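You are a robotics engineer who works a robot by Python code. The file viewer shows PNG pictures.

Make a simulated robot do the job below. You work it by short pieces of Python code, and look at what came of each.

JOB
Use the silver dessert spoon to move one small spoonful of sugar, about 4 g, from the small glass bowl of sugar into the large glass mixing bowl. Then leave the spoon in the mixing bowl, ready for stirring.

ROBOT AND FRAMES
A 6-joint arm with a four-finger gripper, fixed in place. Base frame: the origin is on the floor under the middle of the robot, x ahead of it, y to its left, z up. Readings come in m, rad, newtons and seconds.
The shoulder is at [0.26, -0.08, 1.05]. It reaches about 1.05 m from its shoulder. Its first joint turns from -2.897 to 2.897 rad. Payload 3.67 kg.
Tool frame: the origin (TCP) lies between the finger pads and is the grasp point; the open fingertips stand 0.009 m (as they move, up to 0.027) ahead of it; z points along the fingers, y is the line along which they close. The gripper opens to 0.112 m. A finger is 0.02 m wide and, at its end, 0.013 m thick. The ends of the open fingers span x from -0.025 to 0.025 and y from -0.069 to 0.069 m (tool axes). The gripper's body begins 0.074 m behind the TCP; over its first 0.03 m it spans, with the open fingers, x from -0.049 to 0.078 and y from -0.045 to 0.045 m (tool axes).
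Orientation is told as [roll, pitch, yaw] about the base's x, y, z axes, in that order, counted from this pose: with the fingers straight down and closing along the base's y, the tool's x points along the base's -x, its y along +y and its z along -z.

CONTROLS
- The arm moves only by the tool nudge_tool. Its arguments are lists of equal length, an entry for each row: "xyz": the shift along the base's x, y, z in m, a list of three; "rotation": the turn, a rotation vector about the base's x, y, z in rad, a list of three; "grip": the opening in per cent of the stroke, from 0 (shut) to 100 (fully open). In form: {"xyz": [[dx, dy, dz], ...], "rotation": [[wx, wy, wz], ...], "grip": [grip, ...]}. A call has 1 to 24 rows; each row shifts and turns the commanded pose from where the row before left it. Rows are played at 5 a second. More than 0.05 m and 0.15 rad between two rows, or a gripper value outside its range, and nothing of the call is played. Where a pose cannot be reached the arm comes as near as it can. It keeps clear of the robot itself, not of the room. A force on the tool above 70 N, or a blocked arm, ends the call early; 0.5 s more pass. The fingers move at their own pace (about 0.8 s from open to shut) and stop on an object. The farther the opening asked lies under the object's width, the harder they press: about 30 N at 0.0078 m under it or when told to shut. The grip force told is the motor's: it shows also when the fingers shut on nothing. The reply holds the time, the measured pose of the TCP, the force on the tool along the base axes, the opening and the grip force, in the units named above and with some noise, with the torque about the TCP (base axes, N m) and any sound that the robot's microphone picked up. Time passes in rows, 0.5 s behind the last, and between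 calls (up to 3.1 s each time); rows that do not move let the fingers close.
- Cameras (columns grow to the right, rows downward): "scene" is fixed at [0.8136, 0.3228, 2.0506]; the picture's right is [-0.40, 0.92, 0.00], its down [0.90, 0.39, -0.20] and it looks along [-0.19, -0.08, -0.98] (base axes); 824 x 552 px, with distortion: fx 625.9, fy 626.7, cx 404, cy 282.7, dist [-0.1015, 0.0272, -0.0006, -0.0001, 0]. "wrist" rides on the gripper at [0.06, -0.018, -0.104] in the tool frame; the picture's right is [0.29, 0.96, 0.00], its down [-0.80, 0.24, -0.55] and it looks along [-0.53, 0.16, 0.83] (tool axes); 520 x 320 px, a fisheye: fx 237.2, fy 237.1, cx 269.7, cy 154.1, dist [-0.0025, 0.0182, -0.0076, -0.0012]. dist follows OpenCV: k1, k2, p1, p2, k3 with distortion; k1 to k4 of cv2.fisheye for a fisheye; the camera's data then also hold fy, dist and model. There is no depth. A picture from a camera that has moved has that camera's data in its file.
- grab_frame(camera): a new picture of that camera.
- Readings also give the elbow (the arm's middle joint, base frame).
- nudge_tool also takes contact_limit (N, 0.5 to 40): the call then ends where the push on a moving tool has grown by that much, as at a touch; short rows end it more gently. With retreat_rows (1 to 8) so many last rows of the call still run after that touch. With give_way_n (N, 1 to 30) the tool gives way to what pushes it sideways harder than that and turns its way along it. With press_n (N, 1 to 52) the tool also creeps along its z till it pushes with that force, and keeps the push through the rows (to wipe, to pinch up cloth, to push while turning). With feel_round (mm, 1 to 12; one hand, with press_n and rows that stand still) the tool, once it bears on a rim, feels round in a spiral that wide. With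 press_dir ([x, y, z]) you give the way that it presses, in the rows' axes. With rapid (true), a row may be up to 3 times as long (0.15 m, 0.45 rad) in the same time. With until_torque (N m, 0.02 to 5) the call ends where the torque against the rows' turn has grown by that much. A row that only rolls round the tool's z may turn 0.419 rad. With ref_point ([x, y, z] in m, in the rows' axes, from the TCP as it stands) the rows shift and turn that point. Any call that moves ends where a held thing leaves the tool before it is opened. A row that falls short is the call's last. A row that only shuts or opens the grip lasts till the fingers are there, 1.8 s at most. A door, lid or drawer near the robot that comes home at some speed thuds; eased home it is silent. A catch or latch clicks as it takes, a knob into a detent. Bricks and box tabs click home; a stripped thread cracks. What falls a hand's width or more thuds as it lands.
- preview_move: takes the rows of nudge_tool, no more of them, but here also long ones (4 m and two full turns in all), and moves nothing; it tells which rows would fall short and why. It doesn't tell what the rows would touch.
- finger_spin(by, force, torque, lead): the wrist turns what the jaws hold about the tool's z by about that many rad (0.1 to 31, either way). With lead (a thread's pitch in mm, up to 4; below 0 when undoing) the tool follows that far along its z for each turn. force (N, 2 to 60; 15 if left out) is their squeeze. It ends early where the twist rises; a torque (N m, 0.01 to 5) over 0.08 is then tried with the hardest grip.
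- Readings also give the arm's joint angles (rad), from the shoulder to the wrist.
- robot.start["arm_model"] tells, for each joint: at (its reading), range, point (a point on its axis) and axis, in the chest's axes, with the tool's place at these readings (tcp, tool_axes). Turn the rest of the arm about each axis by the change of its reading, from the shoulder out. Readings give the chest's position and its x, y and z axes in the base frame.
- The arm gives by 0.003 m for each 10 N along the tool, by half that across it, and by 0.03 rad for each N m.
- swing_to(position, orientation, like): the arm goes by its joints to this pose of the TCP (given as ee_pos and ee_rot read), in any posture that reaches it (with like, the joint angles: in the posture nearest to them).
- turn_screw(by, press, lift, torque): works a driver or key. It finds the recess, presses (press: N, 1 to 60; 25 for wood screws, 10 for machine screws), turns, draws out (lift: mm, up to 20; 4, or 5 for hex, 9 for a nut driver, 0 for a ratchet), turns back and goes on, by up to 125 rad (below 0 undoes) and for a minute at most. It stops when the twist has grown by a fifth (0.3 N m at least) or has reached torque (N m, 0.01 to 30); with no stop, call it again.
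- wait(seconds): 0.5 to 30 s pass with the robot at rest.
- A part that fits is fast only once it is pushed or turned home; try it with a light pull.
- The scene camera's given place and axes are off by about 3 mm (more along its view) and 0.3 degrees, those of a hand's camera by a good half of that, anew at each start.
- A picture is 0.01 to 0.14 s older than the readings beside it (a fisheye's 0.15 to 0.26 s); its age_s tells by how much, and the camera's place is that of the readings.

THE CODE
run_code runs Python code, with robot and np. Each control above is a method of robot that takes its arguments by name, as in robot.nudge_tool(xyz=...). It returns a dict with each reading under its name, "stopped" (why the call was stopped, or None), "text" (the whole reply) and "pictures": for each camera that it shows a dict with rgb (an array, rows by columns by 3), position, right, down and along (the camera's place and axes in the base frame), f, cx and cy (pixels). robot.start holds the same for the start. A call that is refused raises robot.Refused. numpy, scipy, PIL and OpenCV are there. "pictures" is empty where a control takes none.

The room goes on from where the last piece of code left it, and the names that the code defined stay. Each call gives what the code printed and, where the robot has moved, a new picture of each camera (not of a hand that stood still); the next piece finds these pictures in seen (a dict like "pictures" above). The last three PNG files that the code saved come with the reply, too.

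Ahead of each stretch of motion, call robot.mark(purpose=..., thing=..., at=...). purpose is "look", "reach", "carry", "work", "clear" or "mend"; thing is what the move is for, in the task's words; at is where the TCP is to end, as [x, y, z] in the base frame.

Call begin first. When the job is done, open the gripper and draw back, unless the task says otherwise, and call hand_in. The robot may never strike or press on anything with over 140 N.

Request:
begin()

```text
The code runs in /workdir/runs/start0.
clock: 0.0
ee_pos: [0.4789, -0.1295, 1.1918]
ee_rot: [0.0, 0.002, -0.001]
force: [0.0, 0.0, 0.3]
wrist_torque: [-0.02, 0.02, -0.01]
grip_width: 0.1118
grasp_force: 0.1
joint angles: [-0.096, -0.494, 0.0, 2.203, 0.0, 1.433, 0.096]
elbow: [0.0934, -0.0981, 1.4409]
chest position: [0.2604, -0.001, 1.0491]
chest axes: [[1.0, -0.0002, -0.001], [0.0002, 1.0, 0.0005], [0.001, -0.0005, 1.0]]
at 0 s; pictures: scene, wrist
```

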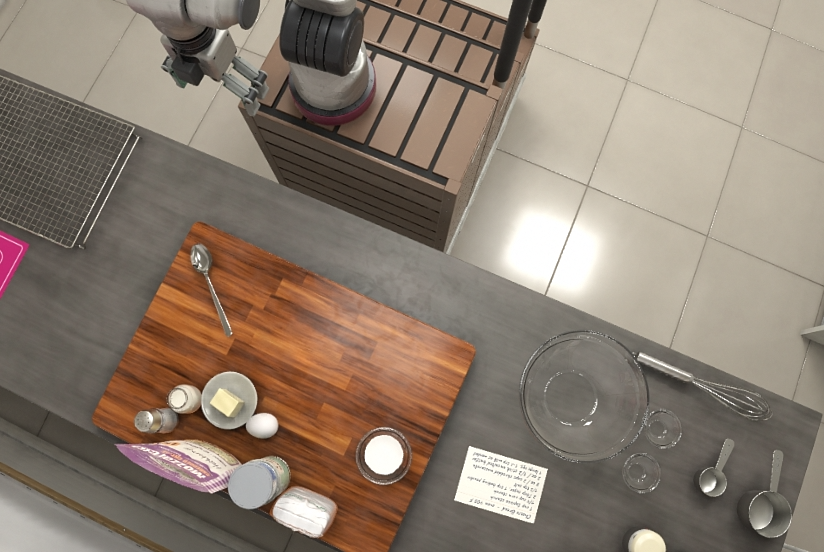

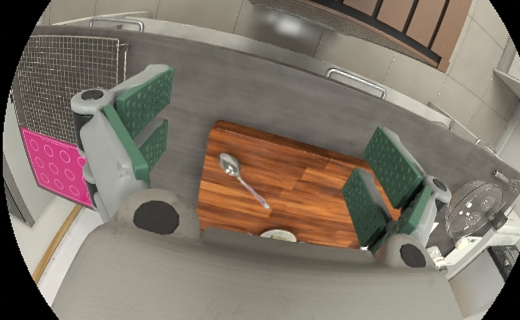

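```python
import cv2, json
from PIL import Image
s=robot.start
for k,v in s.items():
    if k!='pictures': print(k, v)
for c,p in s['pictures'].items():
    print(c,{k:v for k,v in p.items() if k!='rgb'})
def crop(p,x0,y0,x1,y1,sc,name):
    im=p['rgb'] if isinstance(p,dict) else p
    c=cv2.resize(np.ascontiguousarray(im[y0:y1,x0:x1]),None,fx=sc,fy=sc,interpolation=cv2.INTER_CUBIC)
    Image.fromarray(c).save(name)
S0=s['pictures']['scene'];W0=s['pictures']['wrist']
crop(S0,160,225,280,350,8,'a.png')
crop(S0,330,400,440,510,8,'b.png')
crop(S0,500,310,700,510,5,'c.png')
```

```text
stopped None
text clock: 0.0
ee_pos: [0.4789, -0.1295, 1.1918]
ee_rot: [0.0, 0.002, -0.001]
force: [0.0, 0.0, 0.3]
wrist_torque: [-0.02, 0.02, -0.01]
grip_width: 0.1118
grasp_force: 0.1
joint angles: [-0.096, -0.494, 0.0, 2.203, 0.0, 1.433, 0.096]
elbow: [0.0934, -0.0981, 1.4409]
chest position: [0.2604, -0.001, 1.0491]
chest axes: [[1.0, -0.0002, -0.001], [0.0002, 1.0, 0.0005], [0.001, -0.0005, 1.0]]
clock 0.0
ee_pos [0.4789, -0.1295, 1.1918]
ee_rot [0.0, 0.002, -0.001]
force [0.0, 0.0, 0.3]
wrist_torque [-0.02, 0.02, -0.01]
grip_width 0.1118
grasp_force 0.1
joint angles [-0.096, -0.494, 0.0, 2.203, 0.0, 1.433, 0.096]
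elbow [0.0934, -0.0981, 1.4409]
chest position [0.2604, -0.001, 1.0491]
chest axes [[1.0, -0.0002, -0.001], [0.0002, 1.0, 0.0005], [0.001, -0.0005, 1.0]]
arm_model {'at': [-0.09529, -0.4934, 0.0, 2.20278, 0.00017, 1.43204, 0.09547], 'range': [[-2.86234, 2.86234], [-1.46608, 2.05949], [0.0, 0.0], [0.03491, 2.56563], [-2.86234, 2.86234], [-2.00713, 2.00713], [-3.00197, 3.00197]], 'point': [[-0.0009, -0.0796, -0.1489], [-0.0011, -0.0795, 0.0011], [-0.0612, -0.0852, 0.113], [-0.1663, -0.0951, 0.3933], [-0.0422, -0.0832, 0.4165], [0.2165, -0.1278, 0.3814], [0.2165, -0.1278, 0.3114]], 'axis': [[0.001, -0.0005, -1.0], [-0.0951, 0.9955, -0.0005], [0.0, 0.0, 0.0], [-0.0951, 0.9955, -0.0005], [0.9861, 0.0942, -0.1371], [-0.0951, 0.9955, -0.0004], [0.0012, -0.0003, -1.0]], 'slides': [False, False, False, False, False, False, False], 'tcp': [0.2167, -0.1279, 0.1449], 'tool_axes': [[-1.0, 0.0002, -0.0012], [0.0002, 1.0, -0.0003], [0.0012, -0.0003, -1.0]]}
scene {'position': array([0.8136, 0.3228, 2.0506]), 'right': array([-0.3984,  0.9172,  0.    ]), 'down': array([ 0.8978,  0.39  , -0.2043]), 'along': array([-0.1874, -0.0814, -0.9789]), 'f': 625.9, 'cx': 404.0, 'cy': 282.7, 'fy': 626.7, 'dist': array([-1.015e-01,  2.720e-02, -6.000e-04, -1.000e-04,  0.000e+00]), 'model': 'radial', 'age_s': 0.088}
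wrist {'position': array([ 0.4194, -0.1473,  1.2963]), 'right': array([-2.885e-01,  9.575e-01,  7.000e-04]), 'down': array([0.7978, 0.24  , 0.553 ]), 'along': array([ 0.5293,  0.1602, -0.8332]), 'f': 237.2, 'cx': 269.7, 'cy': 154.1, 'fy': 237.1, 'dist': array([-0.0025,  0.0182, -0.0076, -0.0012]), 'model': 'fisheye', 'age_s': 0.184}
at 0 s; pictures: a.png, b.png, c.png
```

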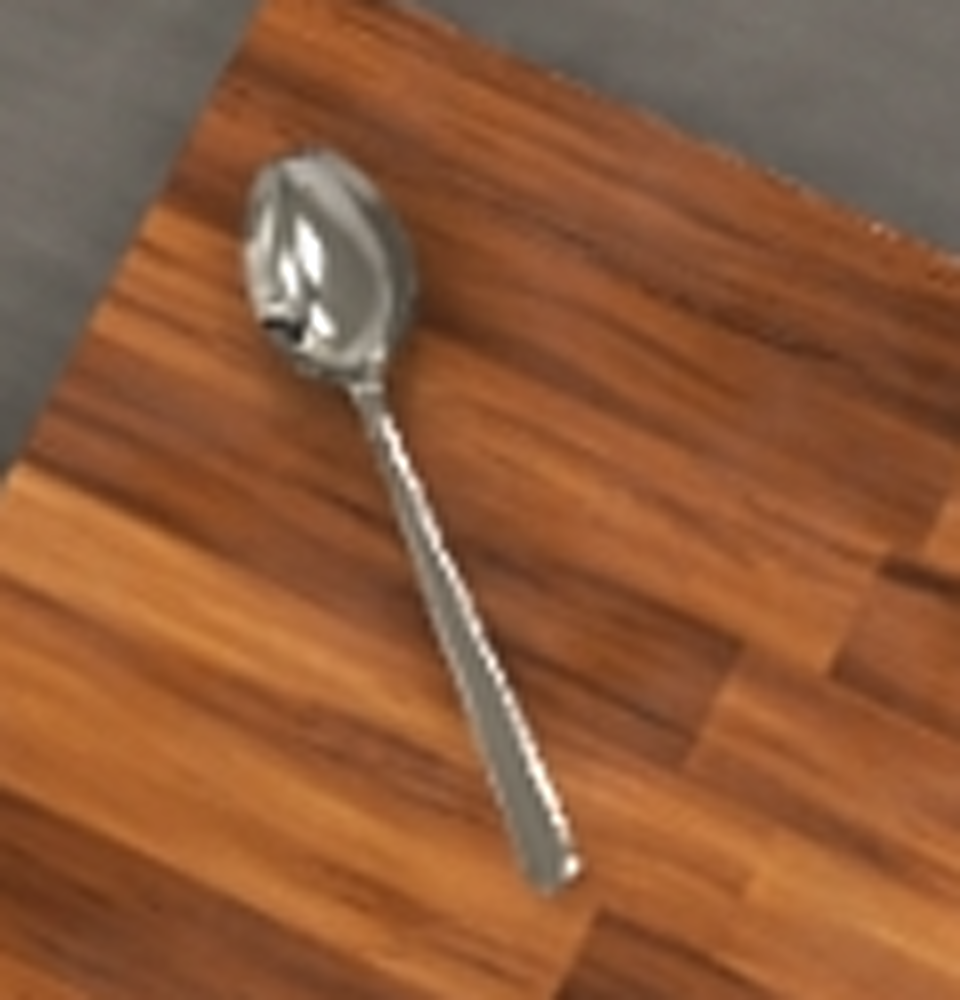

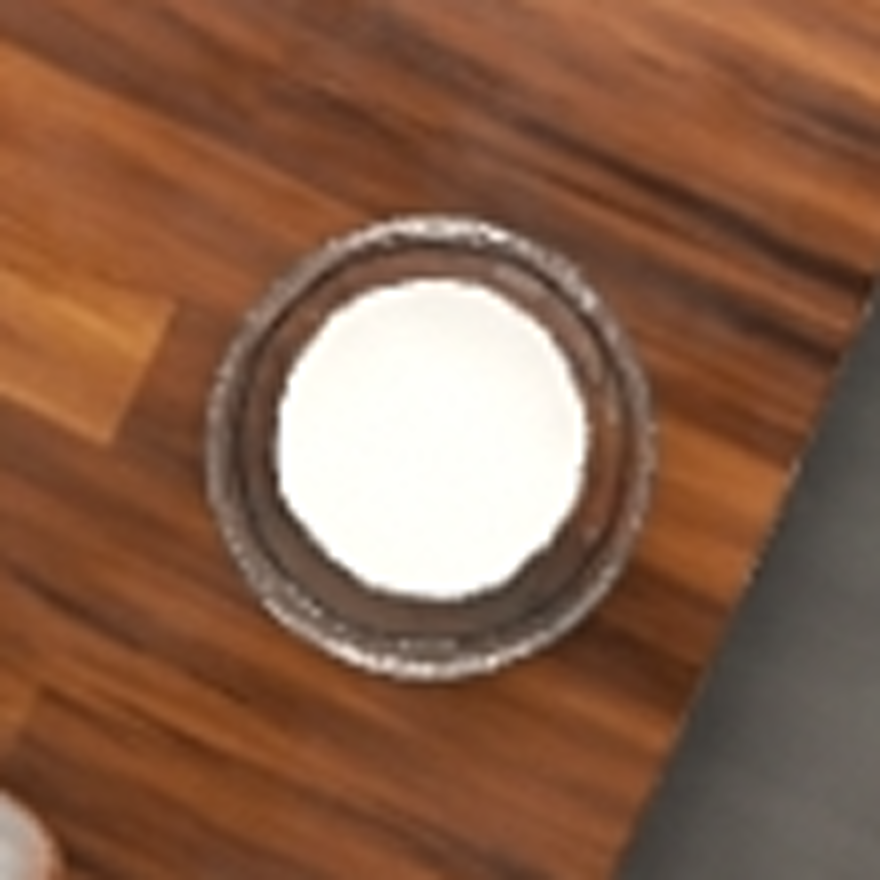

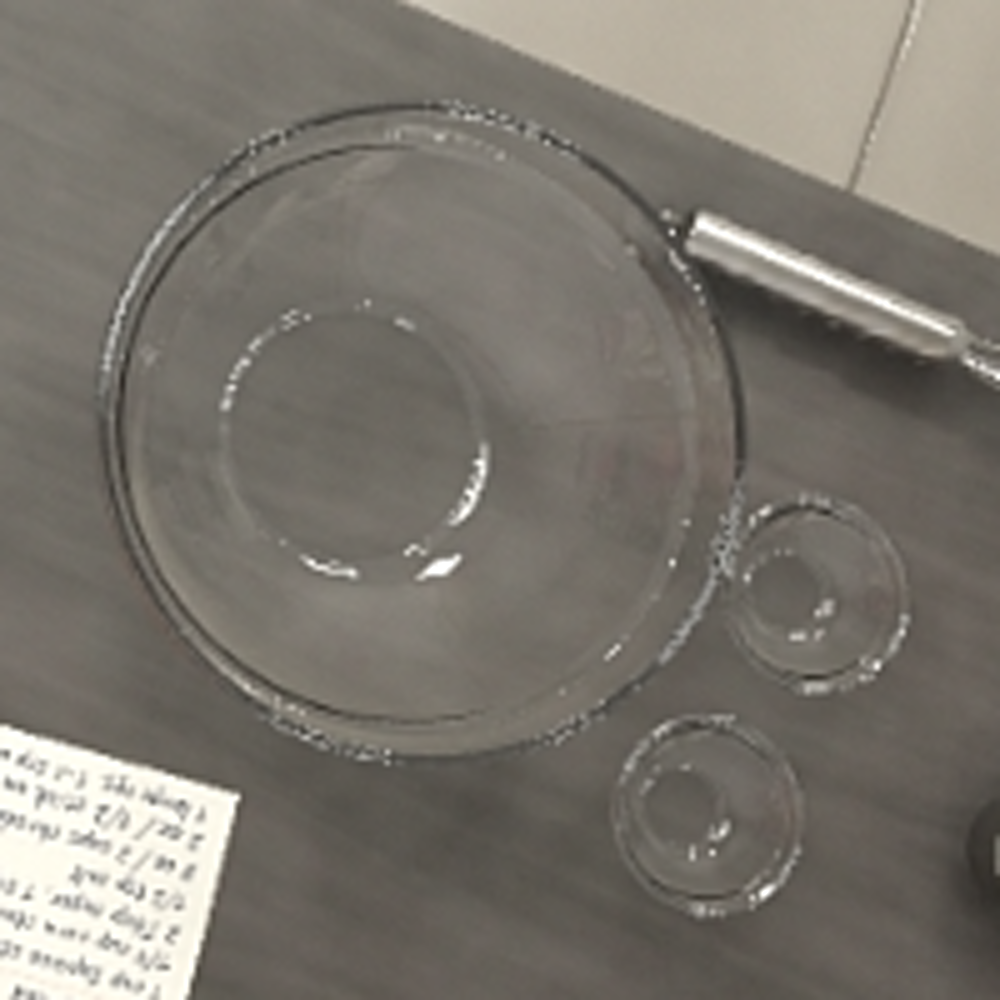

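```python
from scipy.spatial.transform import Rotation as Rot
from scipy.optimize import least_squares
def K(p): return np.array([[p['f'],0,p['cx']],[0,p['fy'],p['cy']],[0,0,1.]])
def Rc(p): 
    M=np.array([p['right'],p['down'],p['along']]).T
    u,_,vt=np.linalg.svd(M); return u@vt
def ray(p,uv):
    uv=np.array(uv,float).reshape(-1,1,2)
    if p['model']=='fisheye':
        n=(uv[:,0]-[p['cx'],p['cy']])/[p['f'],p['fy']]
        td=np.linalg.norm(n,axis=1); t=td.copy(); k=p['dist']
        for _ in range(30): t=td/(1+k[0]*t**2+k[1]*t**4+k[2]*t**6+k[3]*t**8)
        d=np.c_[n/np.maximum(td,1e-9)[:,None]*np.sin(t)[:,None],np.cos(t)]
    else:
        n=cv2.undistortPoints(uv,K(p),np.array(p['dist']))[:,0]
        d=np.c_[n,np.ones(len(n))]; d/=np.linalg.norm(d,axis=1)[:,None]
    return d@Rc(p).T
def proj(p,X):
    X=np.array(X,float).reshape(-1,3); c=(X-p['position'])@Rc(p)
    if p['model']=='fisheye':
        r=np.linalg.norm(c[:,:2],axis=1); t=np.arctan2(r,c[:,2]);k=p['dist']
        td=t*(1+k[0]*t**2+k[1]*t**4+k[2]*t**6+k[3]*t**8)
        return c[:,:2]/np.maximum(r,1e-12)[:,None]*td[:,None]*[p['f'],p['fy']]+[p['cx'],p['cy']]
    return cv2.projectPoints(c,np.zeros(3),np.zeros(3),K(p),np.array(p['dist']))[0][:,0]
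def onz(p,uv,z):
    d=ray(p,uv); t=(z-p['position'][2])/d[:,2]; return p['position']+d*t[:,None]
def tri(obs):
    A=np.zeros((3,3));b=np.zeros(3);L=[]
    for p,uv in obs:
        d=ray(p,uv)[0];M=np.eye(3)-np.outer(d,d);A+=M;b+=M@p['position'];L.append((M,p['position']))
    X=np.linalg.solve(A,b); return X,[np.linalg.norm(M@(X-o)) for M,o in L]
def avg(cam,n=8):
    ps=[]
    for i in range(n):
        r=robot.grab_frame(camera=cam); ps.append(r['pictures'][cam])
    q=dict(ps[-1]); q['rgb']=np.clip(np.mean([p['rgb'].astype(float) for p in ps],0)+.5,0,255).astype(np.uint8)
    for k in ['position','right','down','along']: q[k]=np.mean([p[k] for p in ps],0)
    return q
np.set_printoptions(precision=4,suppress=True,linewidth=150)
r=robot.grab_frame(camera='wrist'); print(r['text'])
S0=avg('scene');W0=avg('wrist')
print(W0['position'],S0['position'])
crop(W0,180,100,420,260,5,'a.png')
crop(W0,400,140,520,290,7,'b.png')
crop(S0,60,190,500,552,3,'c.png')
```

```text
taken
[ 0.4194 -0.1473  1.2963] [0.8136 0.3228 2.0506]
at 0 s; pictures: a.png, b.png, c.png
```

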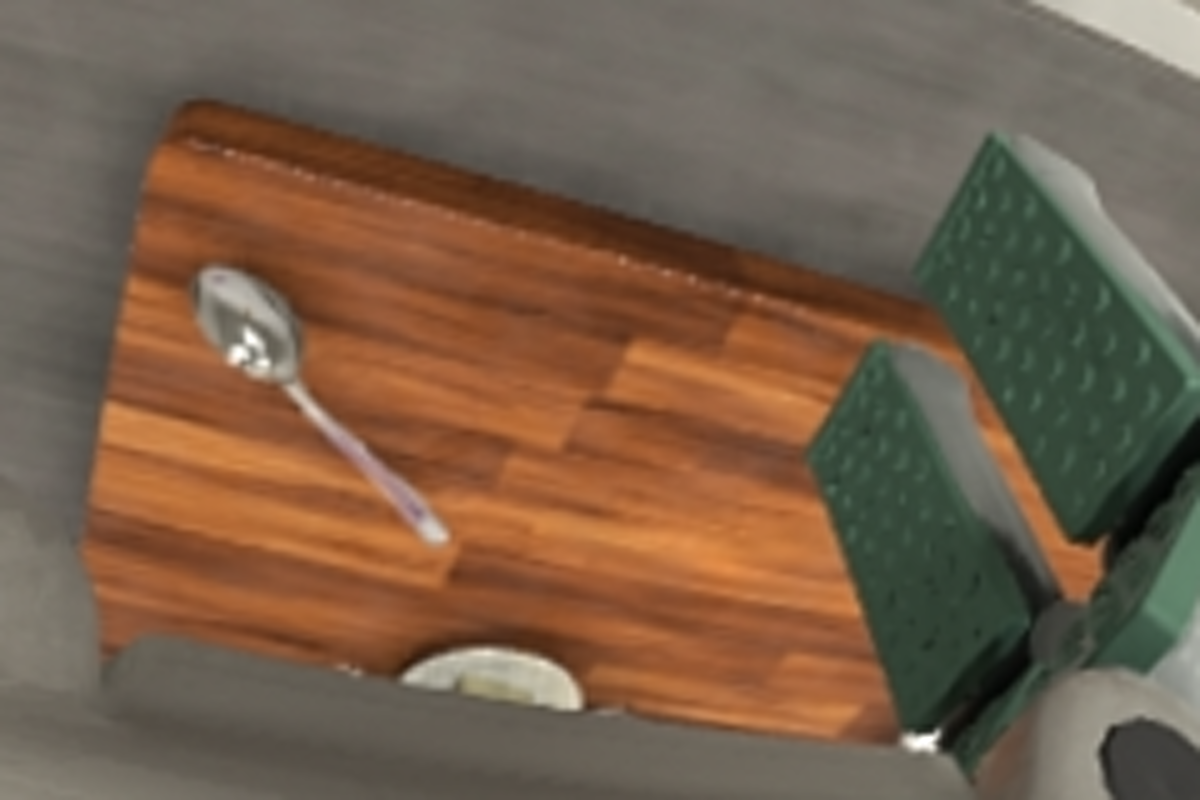

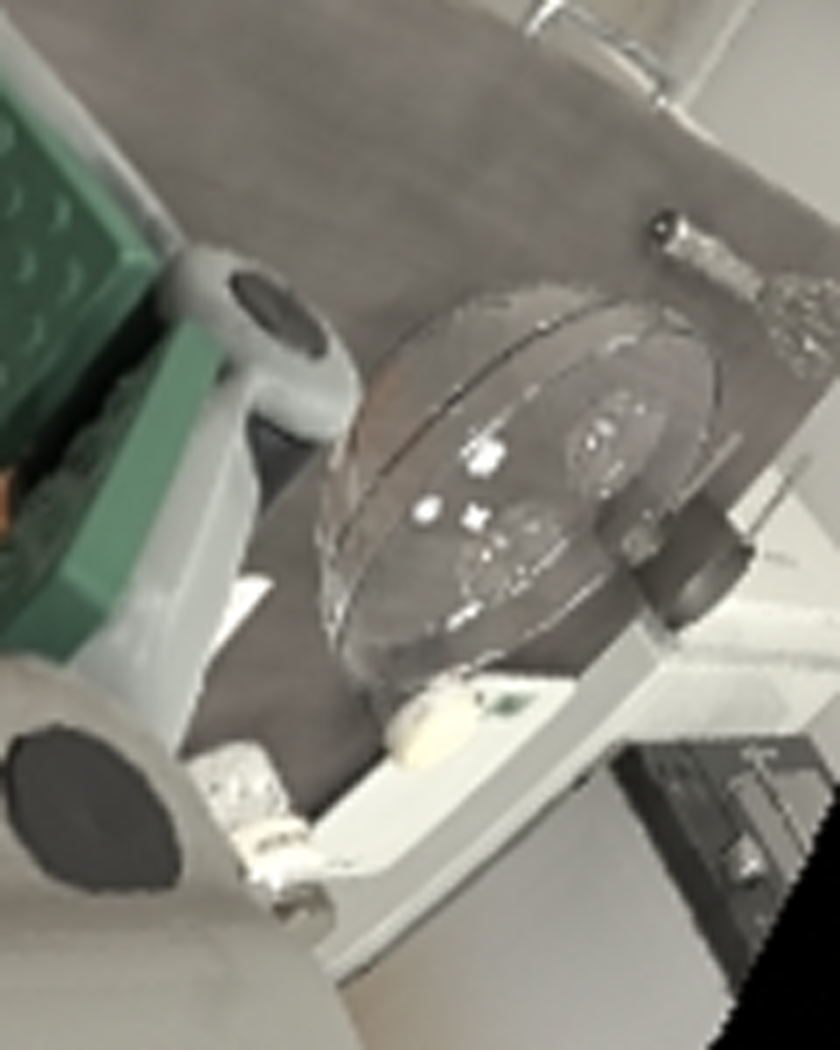

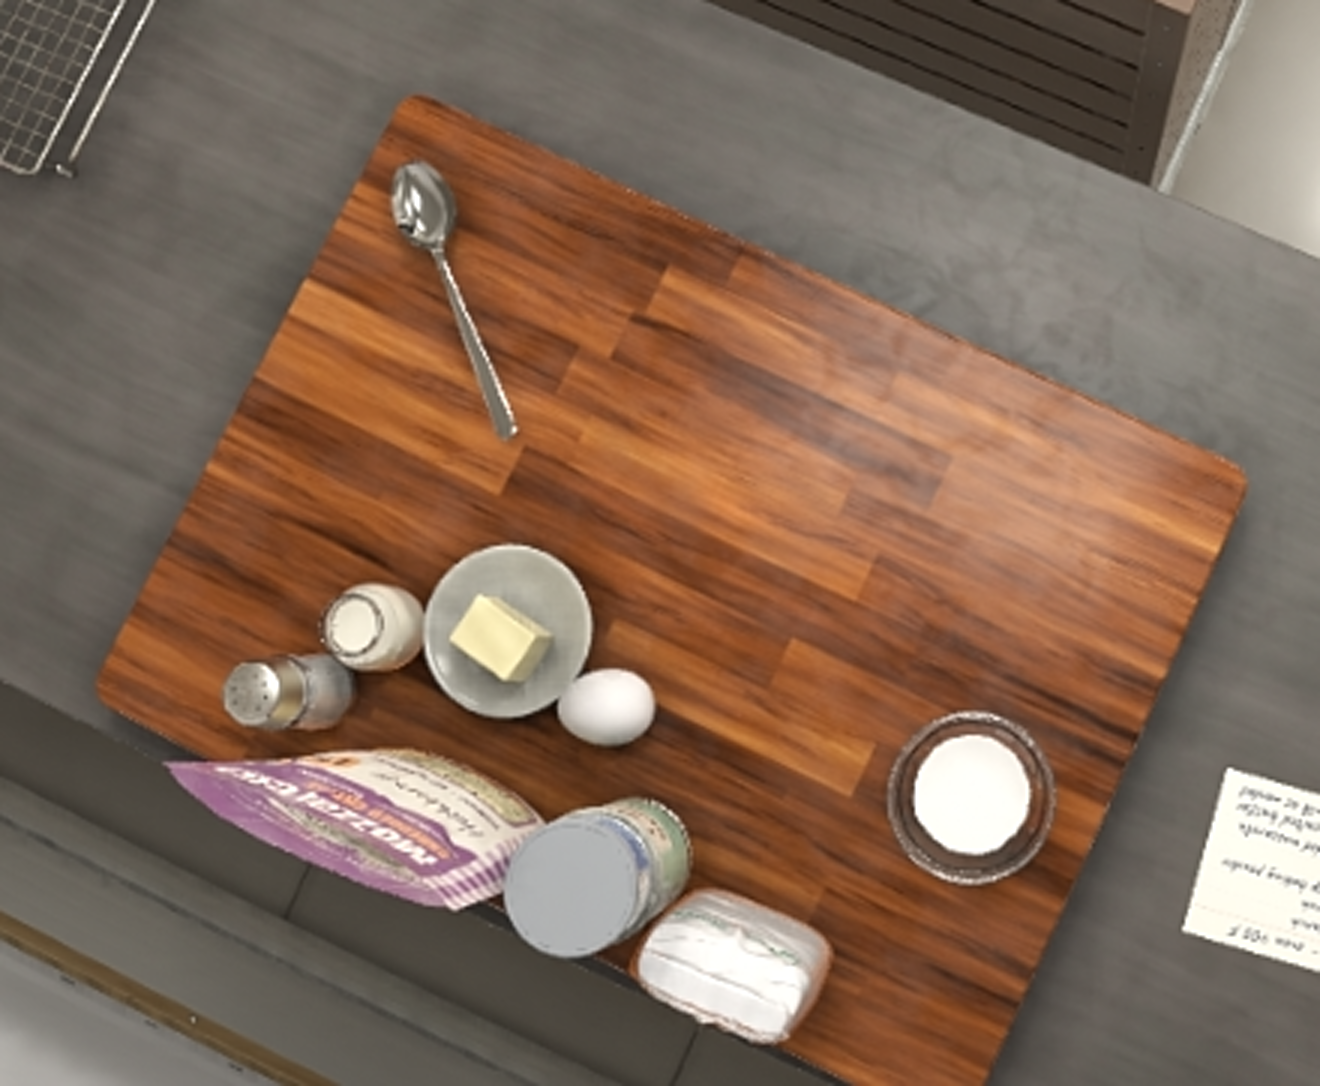

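```python
def px(x0,y0,sc): return lambda X,Y:(x0+(X+.5)/sc-.5,y0+(Y+.5)/sc-.5)
w=px(180,100,5);c=px(60,190,3);a=px(160,225,8)
pairs={'g1':(w(630,339),c(667,266)),'g2':(w(563,450),c(611,356)),'g3':(w(444,587),c(501,492)),'g4':(w(106,400),c(306,280)),'g5':(w(742,312),c(741,255)),'g6':(w(510,455),c(578,344)),'g7':(w(786,652),c(793,640)),
'tip':(w(206,266),a(300,150)),'end':(w(441,543),a(560,888)),'neck':(w(288,381),a(365,390))}
for k,(u1,u2) in pairs.items(): print(k,tri([(W0,u1),(S0,u2)]))
```

```text
g1 (array([0.6789, 0.0115, 0.9019]), [np.float64(0.001989295456472627), np.float64(0.0019892954564727826)])
g2 (array([0.7443, 0.0048, 0.9037]), [np.float64(0.0015724569675251434), np.float64(0.001572456967525175)])
g3 (array([ 0.8476, -0.0203,  0.9045]), [np.float64(0.0010874770858287596), np.float64(0.0010874770858289346)])
g4 (array([ 0.7785, -0.1972,  0.9017]), [np.float64(0.0016252216806482654), np.float64(0.001625221680648259)])
g5 (array([0.6534, 0.0518, 0.9012]), [np.float64(0.0012434374350983805), np.float64(0.0012434374350983593)])
g6 (array([ 0.7472, -0.0175,  0.9098]), [np.float64(0.0035400483594461908), np.float64(0.0035400483594462528)])
g7 (array([0.8572, 0.1808, 0.8998]), [np.float64(0.0024363701945090913), np.float64(0.002436370194508997)])
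tip (array([ 0.6838, -0.1642,  0.9164]), [np.float64(0.0022140522394322316), np.float64(0.0022140522394321076)])
end (array([ 0.8157, -0.0306,  0.9055]), [np.float64(0.0017761157813586516), np.float64(0.0017761157813586195)])
neck (array([ 0.7294, -0.1218,  0.9178]), [np.float64(0.0016427226998987836), np.float64(0.0016427226998987504)])
at 0 s; pictures: none, as the robot has not moved
```

```python
b=px(330,400,8);m=px(500,310,5)
def circ(P):
    P=np.array(P)[:,:2]; A=np.c_[2*P,np.ones(len(P))]; s=np.linalg.lstsq(A,(P**2).sum(1),rcond=None)[0]; r=np.sqrt(s[2]+s[0]**2+s[1]**2); return s[:2],r,np.abs(np.linalg.norm(P-s[:2],axis=1)-r).max()
rim=[b(430,214),b(657,440),b(430,680),b(205,450),b(590,283),b(270,610)]
sug=[b(435,279),b(587,440),b(435,599),b(277,440),b(545,330),b(325,550)]
for z in (.92,.93,.94,.95,.96): print(z,circ(onz(S0,rim,z)),circ(onz(S0,sug,z)))
mr=[m(420,100),m(746,430),m(420,765),m(100,410),m(660,215),m(190,650),m(190,195),m(660,665)]
mb=[m(365,302),m(486,450),m(340,575),m(224,410),m(260,340),m(460,520)]
for z in (.87,.88,.89,.96,.98,1.0): print(z,circ(onz(S0,mr,z)),circ(onz(S0,mb,z)))
w2=px(400,140,7)
print('whisk',tri([(W0,w2(662,228)),(S0,m(672,222))]))
print('paper',tri([(W0,w2(272,580)),(S0,m(240,795))]))
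for n,uv,z in [('plate',c(508,630),.915),('egg',c(606,706),.925),('milk',c(354,625),.98),('salt',c(252,692),1.0),('can',c(575,885),1.02),('bagL',c(165,765),1.1),('bagR',c(455,905),1.1),('flour',c(730,985),1.0),('sb1',m(820,592),.9),('sb2',m(708,815),.9),('bc1',c(412,90),.902),('bc2',c(1252,472),.902),('bc3',c(92,700),.902)]:
    print(n,onz(S0,uv,z))
crop(W0,0,0,520,320,3,'a.png')
crop(S0,100,0,400,160,5,'b.png')
```

```text
0.92 (array([0.8956, 0.319 ]), np.float64(0.04986670717527133), np.float64(0.00035477571706760136)) (array([0.8939, 0.3186]), np.float64(0.03413030889349039), np.float64(0.0004701795738607725))
0.93 (array([0.8949, 0.319 ]), np.float64(0.04942564307500736), np.float64(0.00035163777512178807)) (array([0.8932, 0.3187]), np.float64(0.03382843105080262), np.float64(0.0004660209008116381))
0.94 (array([0.8942, 0.319 ]), np.float64(0.048984578974761245), np.float64(0.00034849983315192457)) (array([0.8925, 0.3187]), np.float64(0.03352655320811371), np.float64(0.0004618622277685544))
0.95 (array([0.8935, 0.3191]), np.float64(0.04854351487450888), np.float64(0.00034536189119356575)) (array([0.8918, 0.3187]), np.float64(0.03322467536544806), np.float64(0.00045770355474173546))
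0.96 (array([0.8927, 0.3191]), np.float64(0.04810245077423307), np.float64(0.0003422239492618523)) (array([0.8911, 0.3188]), np.float64(0.03292279752275216), np.float64(0.00045354488168885404))
0.87 (array([0.6497, 0.622 ]), np.float64(0.12343051744316663), np.float64(0.0007504300360074434)) (array([0.6641, 0.5981]), np.float64(0.050425371331331424), np.float64(0.000746822776924852))
0.88 (array([0.6511, 0.6195]), np.float64(0.122385027713852), np.float64(0.0007440736914690466)) (array([0.6654, 0.5958]), np.float64(0.04999825485385272), np.float64(0.0007404969868429617))
0.89 (array([0.6525, 0.617 ]), np.float64(0.1213395379845344), np.float64(0.0007377173469325926)) (array([0.6667, 0.5935]), np.float64(0.04957113837637761), np.float64(0.0007341711967532444))
0.96 (array([0.6622, 0.5992]), np.float64(0.11402110987931575), np.float64(0.0006932229351748476)) (array([0.6755, 0.5771]), np.float64(0.046581323034013834), np.float64(0.0006898906661951046))
0.98 (array([0.6649, 0.5941]), np.float64(0.1119301304206801), np.float64(0.0006805102461035079)) (array([0.6781, 0.5725]), np.float64(0.04572709007905697), np.float64(0.0006772390860286387))
1.0 (array([0.6677, 0.5891]), np.float64(0.10983915096204526), np.float64(0.0006677975570307249)) (array([0.6806, 0.5678]), np.float64(0.04487285712409438), np.float64(0.0006645875058663223))
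whisk (array([0.5408, 0.6826, 0.8709]), [np.float64(0.0005219814596848441), np.float64(0.0005219814596849817)])
paper (array([0.8032, 0.6075, 0.8618]), [np.float64(0.0009301908401044911), np.float64(0.0009301908401047981)])
plate [[0.9195 0.0246 0.915 ]]
egg [[0.9346 0.1004 0.925 ]]
milk [[ 0.9475 -0.041   0.98  ]]
salt [[ 1.0021 -0.0707  1.    ]]
can [[1.0164 0.1444 1.02  ]]
bagL [[ 1.0353 -0.0579  1.1   ]]
bagR [[1.0341 0.1078 1.1   ]]
flour [[1.0334 0.2404 1.    ]]
sb1 [[0.6531 0.7714 0.9   ]]
sb2 [[0.7438 0.7598 0.9   ]]
bc1 [[ 0.6393 -0.1903  0.902 ]]
bc2 [[0.6509 0.3986 0.902 ]]
bc3 [[ 1.0663 -0.1978  0.902 ]]
at 0 s; pictures: a.png, b.png
```

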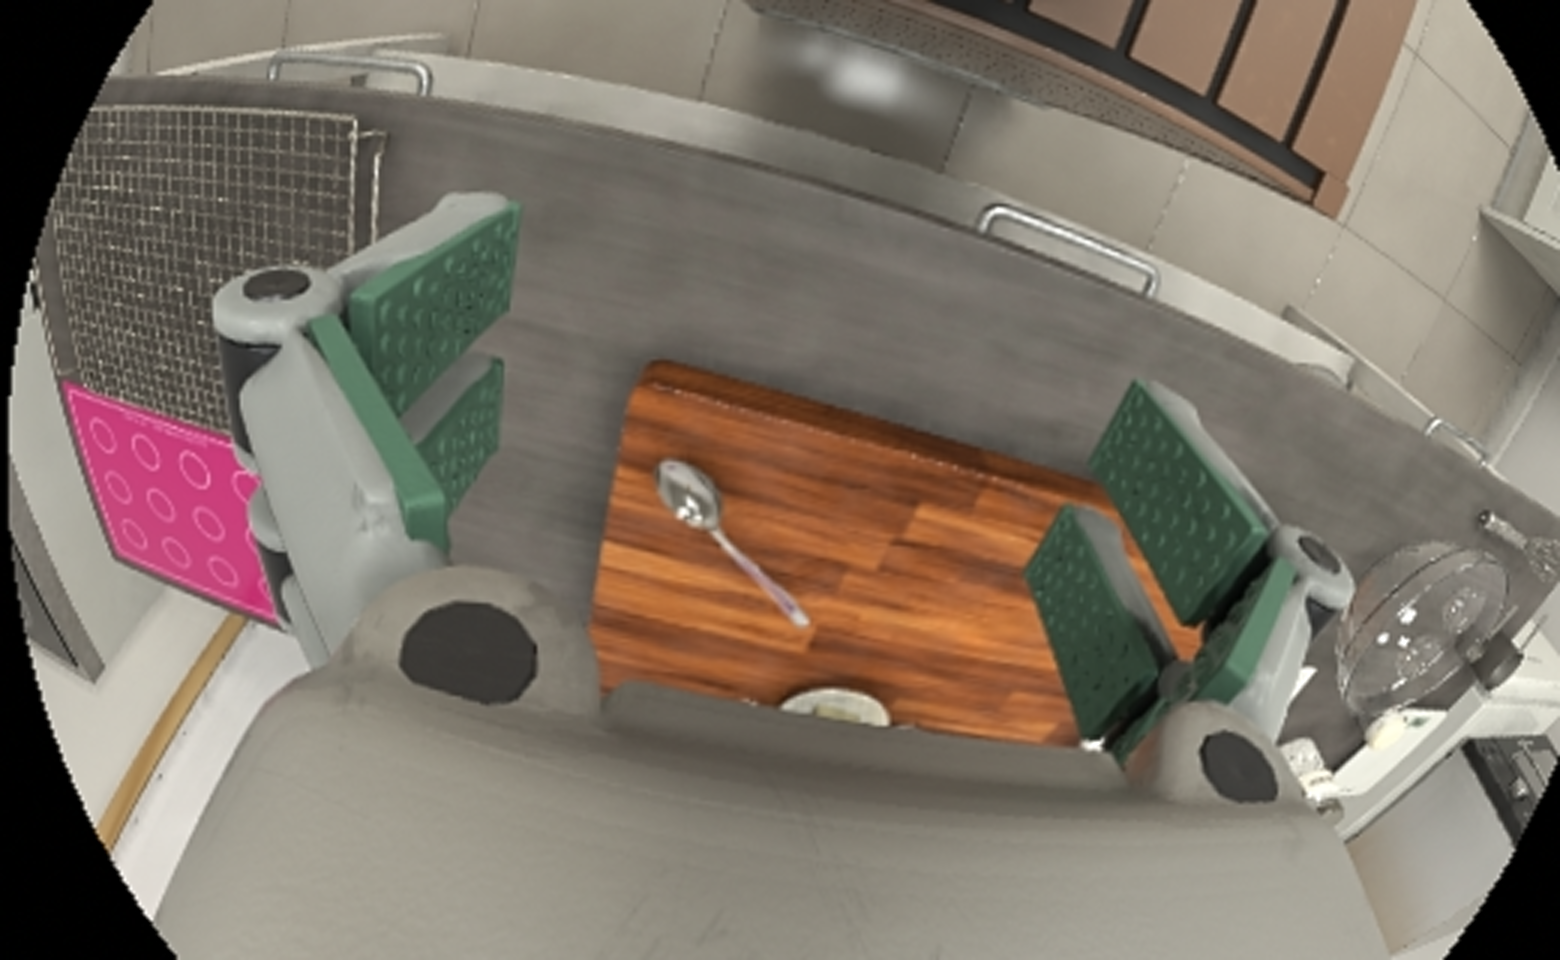

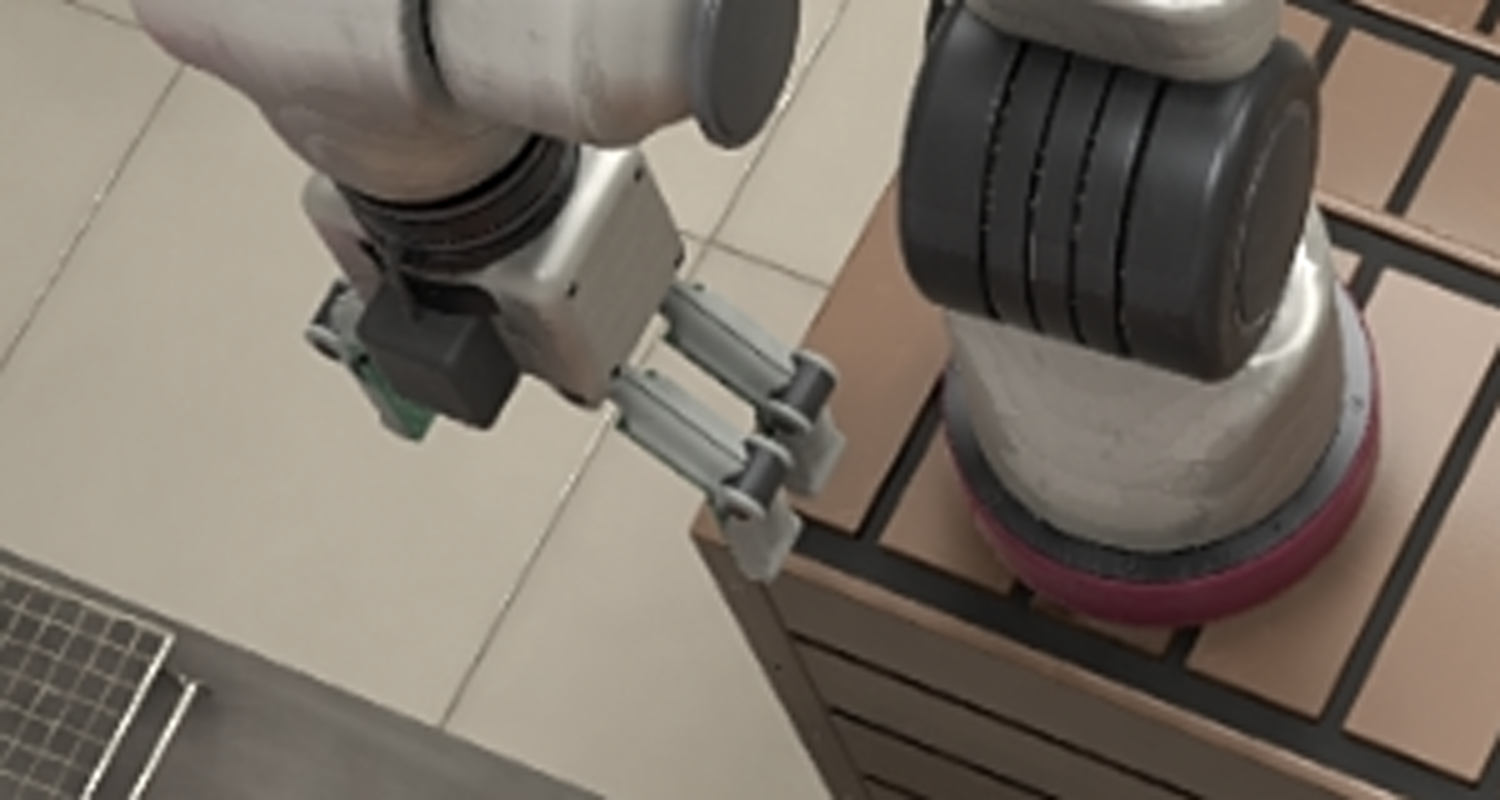

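```python
R0=np.diag([-1.,1,-1]); D=np.deg2rad
def Rrpy(rpy): return Rot.from_euler('xyz',rpy).as_matrix()@R0
def ypr(yaw,pitch,roll=0): return Rrpy(D([roll,pitch,yaw]))
AM=s['arm_model'];CH=np.array(s['chest position'])
def fk(q):
    T=np.eye(4);pts=[]
    for i in range(7):
        ax=np.array(AM['axis'][i]);p=np.array(AM['point'][i])
        pts.append(T[:3,:3]@p+T[:3,3]+CH)
        if np.linalg.norm(ax)<.5: continue
        R=Rot.from_rotvec(ax/np.linalg.norm(ax)*(q[i]-AM['at'][i])).as_matrix()
        M=np.eye(4);M[:3,:3]=R;M[:3,3]=p-R@p;T=T@M
    return T[:3,:3]@np.array(AM['tcp'])+T[:3,3]+CH,T[:3,:3]@np.array(AM['tool_axes']).T,np.array(pts)
def ik(p,R,q0):
    idx=[0,1,3,4,5,6]
    def f(x):
        q=np.zeros(7);q[idx]=x;pp,RR,_=fk(q);return np.r_[pp-p,.3*Rot.from_matrix(RR@R.T).as_rotvec()]
    r=least_squares(f,np.array(q0)[idx]);q=np.zeros(7);q[idx]=r.x;return q,np.linalg.norm(r.fun)
cur={'p':np.array(s['ee_pos']),'R':Rrpy(s['ee_rot']),'g':100.,'q':np.array(s['joint angles'])}
LOG=[]
def rows(poses,p=None,R=None):
    p=cur['p'] if p is None else p;R=cur['R'] if R is None else R
    xyz=[];rot=[]
    for pp,RR in poses:
        xyz.append((pp-p).tolist());rot.append(Rot.from_matrix(RR@R.T).as_rotvec().tolist());p,R=pp,RR
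    return xyz,rot
def ease(n,a=.25):
    t=(np.arange(n)+.5)/n; v=np.minimum(1,np.minimum(t,1-t)/a); return np.cumsum(v)/v.sum()
def line(p1,R1,n,p0=None,Ra=None,a=.25):
    p0=cur['p'] if p0 is None else p0;Ra=cur['R'] if Ra is None else Ra
    rv=Rot.from_matrix(R1@Ra.T).as_rotvec()
    return [(p0+(np.array(p1)-p0)*u,Rot.from_rotvec(rv*u).as_matrix()@Ra) for u in ease(n,a)]
def go(poses,grip=None,**kw):
    xyz,rot=rows(poses)
    if grip is None: grip=cur['g']
    g=[float(grip)]*len(xyz) if np.isscalar(grip) else [float(x) for x in grip]
    r=robot.nudge_tool(xyz=xyz,rotation=rot,grip=g,**kw)
    LOG.append(r);print(r['text'])
    cur['g']=g[-1];cur['q']=np.array(r['joint angles']);cur['mp']=np.array(r['ee_pos']);cur['mR']=Rrpy(r['ee_rot'])
    if r['stopped']: cur['p'],cur['R']=cur['mp'],cur['mR']
    else: cur['p'],cur['R']=poses[-1]
    print('err',cur['mp']-cur['p'],Rot.from_matrix(cur['mR']@cur['R'].T).as_rotvec())
    return r
def prev(poses):
    xyz,rot=rows(poses); r=robot.preview_move(xyz=xyz,rotation=rot,grip=[cur['g']]*len(xyz)); print(r['text'])
keys=[((.65,-.07,1.08),ypr(-70,-3)),((.79,-.055,1.0),ypr(-134.6,-8)),((.79,-.055,.93),ypr(-134.6,-8)),((.78,.0,1.05),ypr(-100,-8)),((.76,.12,1.07),ypr(-30,-8)),((.79,.255,1.05),ypr(32,-8)),((.84,.29,1.03),ypr(32,50)),((.79,.255,1.0),ypr(32,-8)),((.60,.495,1.03),ypr(59,-8)),((.62,.52,.98),ypr(59,35))]
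q=cur['q']
for p,R in keys:
    q,e=ik(np.array(p),R,q);print(q,round(e,4),fk(q)[2][5])
prev([(np.array(p),R) for p,R in keys])
```

```text
[-0.2356 -0.0058  0.      2.1259 -0.0603  1.0173  1.4889] 0.0 [ 0.6459 -0.0584  1.3162]
[-0.2118  0.4474  0.      1.7448 -0.0864  1.069   2.6071] 0.0 [ 0.8132 -0.0316  1.2342]
[-0.2118  0.5367  0.      1.8113 -0.0957  0.9137  2.624 ] 0.0 [ 0.8132 -0.0316  1.1642]
[-0.3382  0.3576  0.      1.7492 -0.1351  1.1081  2.1483] 0.0 [0.7859 0.0324 1.2842]
[-0.5621  0.2983  0.      1.7824 -0.1456  1.0009  1.1607] 0.0 [0.7316 0.1365 1.3042]
[-0.68    0.4857  0.      1.5247 -0.0189  0.9932  0.1308] 0.0 [0.7621 0.2376 1.2842]
[-0.6532  1.3042  0.      0.1849  0.0952  2.427   0.1386] 0.0676 [0.9295 0.3461 1.1879]
[-0.68    1.8201  0.     -1.1833 -0.0227  2.3665  0.1042] 0.0 [0.7621 0.2376 1.2342]
[-1.145   1.7033  0.     -0.9818 -0.0197  2.2812  0.1014] 0.0 [0.5831 0.4669 1.2642]
[-1.1169  1.3185  0.      0.1911  0.0542  2.1834  0.1047] 0.0335 [0.6691 0.6025 1.1766]
would fall short: row 7, 8, 10 (row 7: joint 5 at its end (1 is at the shoulder); short by 0.026 m and 0.419 rad; no clear posture reaches the last pose from here; it does with the tool turned by [0.454, -0.262, 0.0] rad about the base axes)
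at 0 s; pictures: scene, wrist
```

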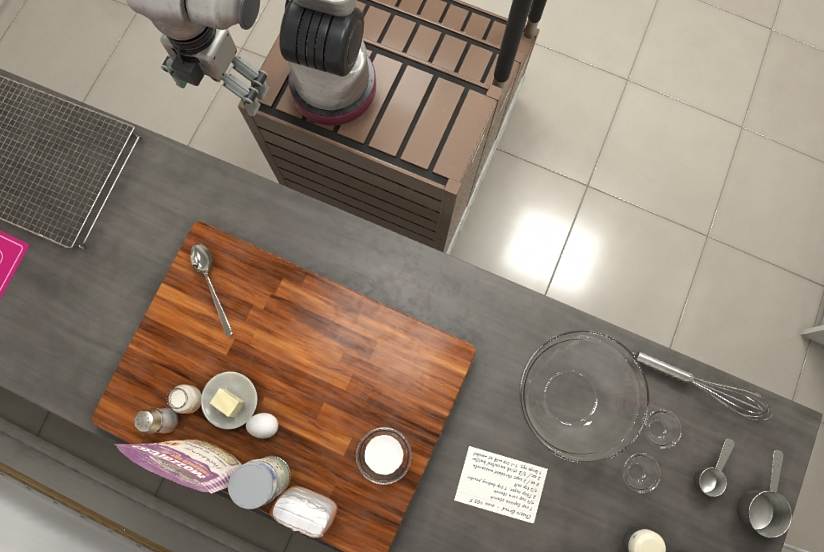

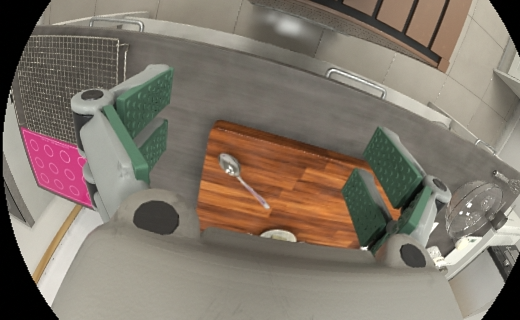

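```python
robot.mark(purpose="reach",thing="silver dessert spoon",at=[0.79,-0.056,0.93])
P=line((.66,-.075,1.075),ypr(-75,-5),12,a=.2)
r=go(P,grip=np.linspace(95,55,12))
W1=avg('wrist');S1=avg('scene')
crop(W1,0,0,520,320,3,'a.png')
print(proj(W1,[[0.6838,-0.1642,0.9164],[0.8157,-0.0306,0.9055]]))
```

```text
clock: 2.9
ee_pos: [0.6594, -0.0745, 1.0739]
ee_rot: [-0.003, -0.09, -1.309]
force: [-0.1, 0.0, -0.4]
wrist_torque: [0.01, -0.03, -0.01]
grip_width: 0.0611
grasp_force: 0.0
joint angles: [-0.243, 0.012, 0.0, 2.124, -0.108, 1.007, 1.611]
elbow: [0.3047, -0.0711, 1.4738]
joints allow a turn about the tool's z of: [1.396, -4.538]
chest position: [0.2607, -0.0008, 1.049]
chest axes: [[1.0, 0.0, -0.0014], [0.0, 1.0, 0.0003], [0.0014, -0.0003, 1.0]]
err [-0.0006  0.0005 -0.0011] [-0.0034  0.0022 -0.0003]
[[252.3638 126.5049]
 [391.9856  97.9786]]
at 3 s; pictures: scene, wrist, a.png
```

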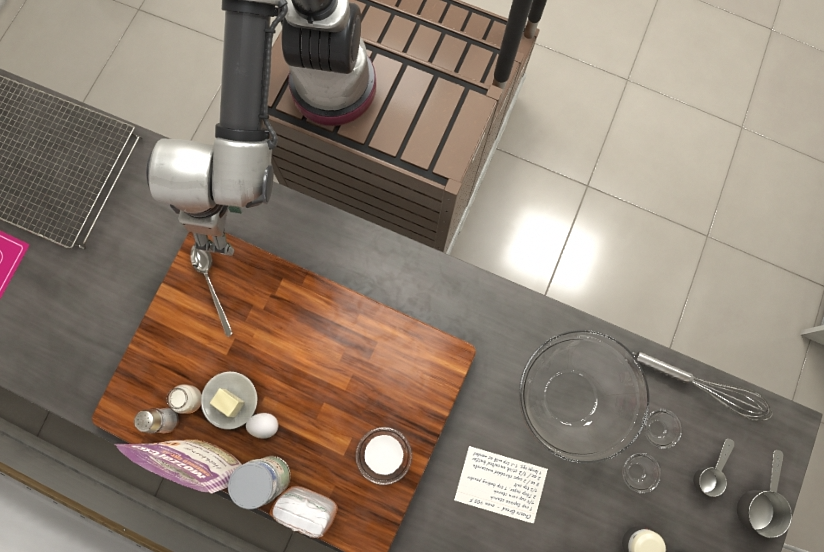

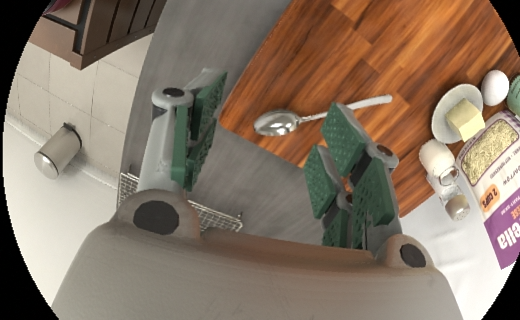

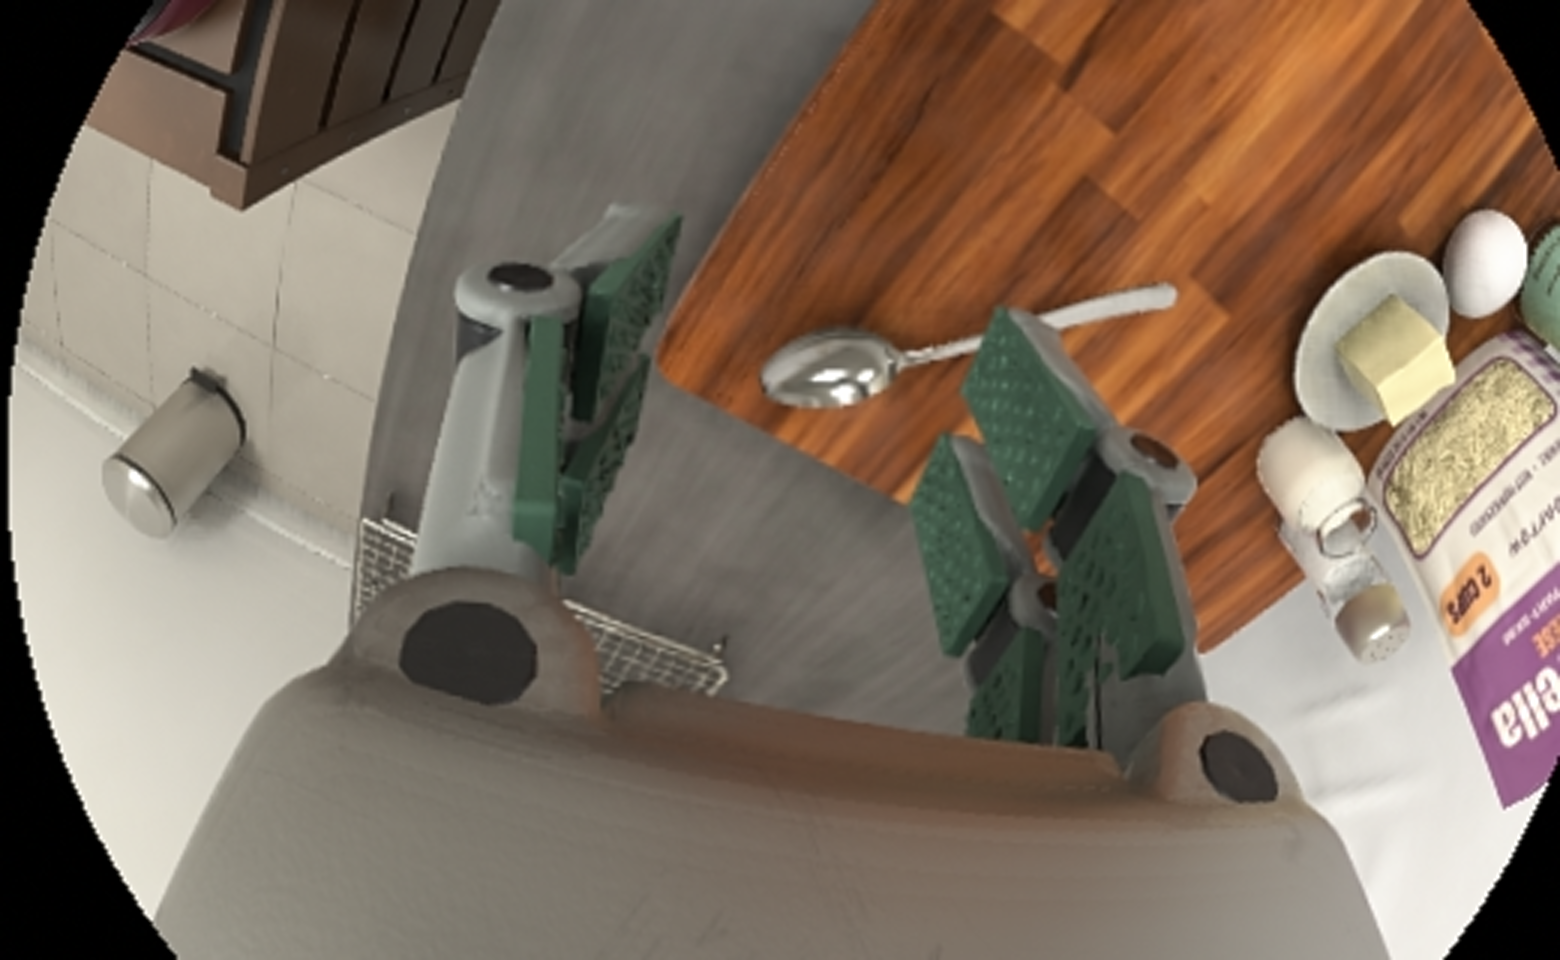

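```python
def ortho(p,x0,x1,y0,y1,z,res):
    xs=np.arange(x0,x1,res);ys=np.arange(y0,y1,res)
    X,Y=np.meshgrid(xs,ys,indexing='ij')
    uv=proj(p,np.c_[X.ravel(),Y.ravel(),np.full(X.size,z)]).reshape(len(xs),len(ys),2).astype(np.float32)
    return cv2.remap(p['rgb'],uv[...,0],uv[...,1],cv2.INTER_CUBIC)
O=[ortho(p,.63,.88,-.21,.05,.902,.0005) for p in (S0,W0,W1)]
Image.fromarray(np.hstack(O)).save('a.png')
crop(W1,245,85,405,145,9,'b.png')
crop(W1,400,50,520,280,5,'c.png')
```

```text
at 3 s; pictures: a.png, b.png, c.png
```

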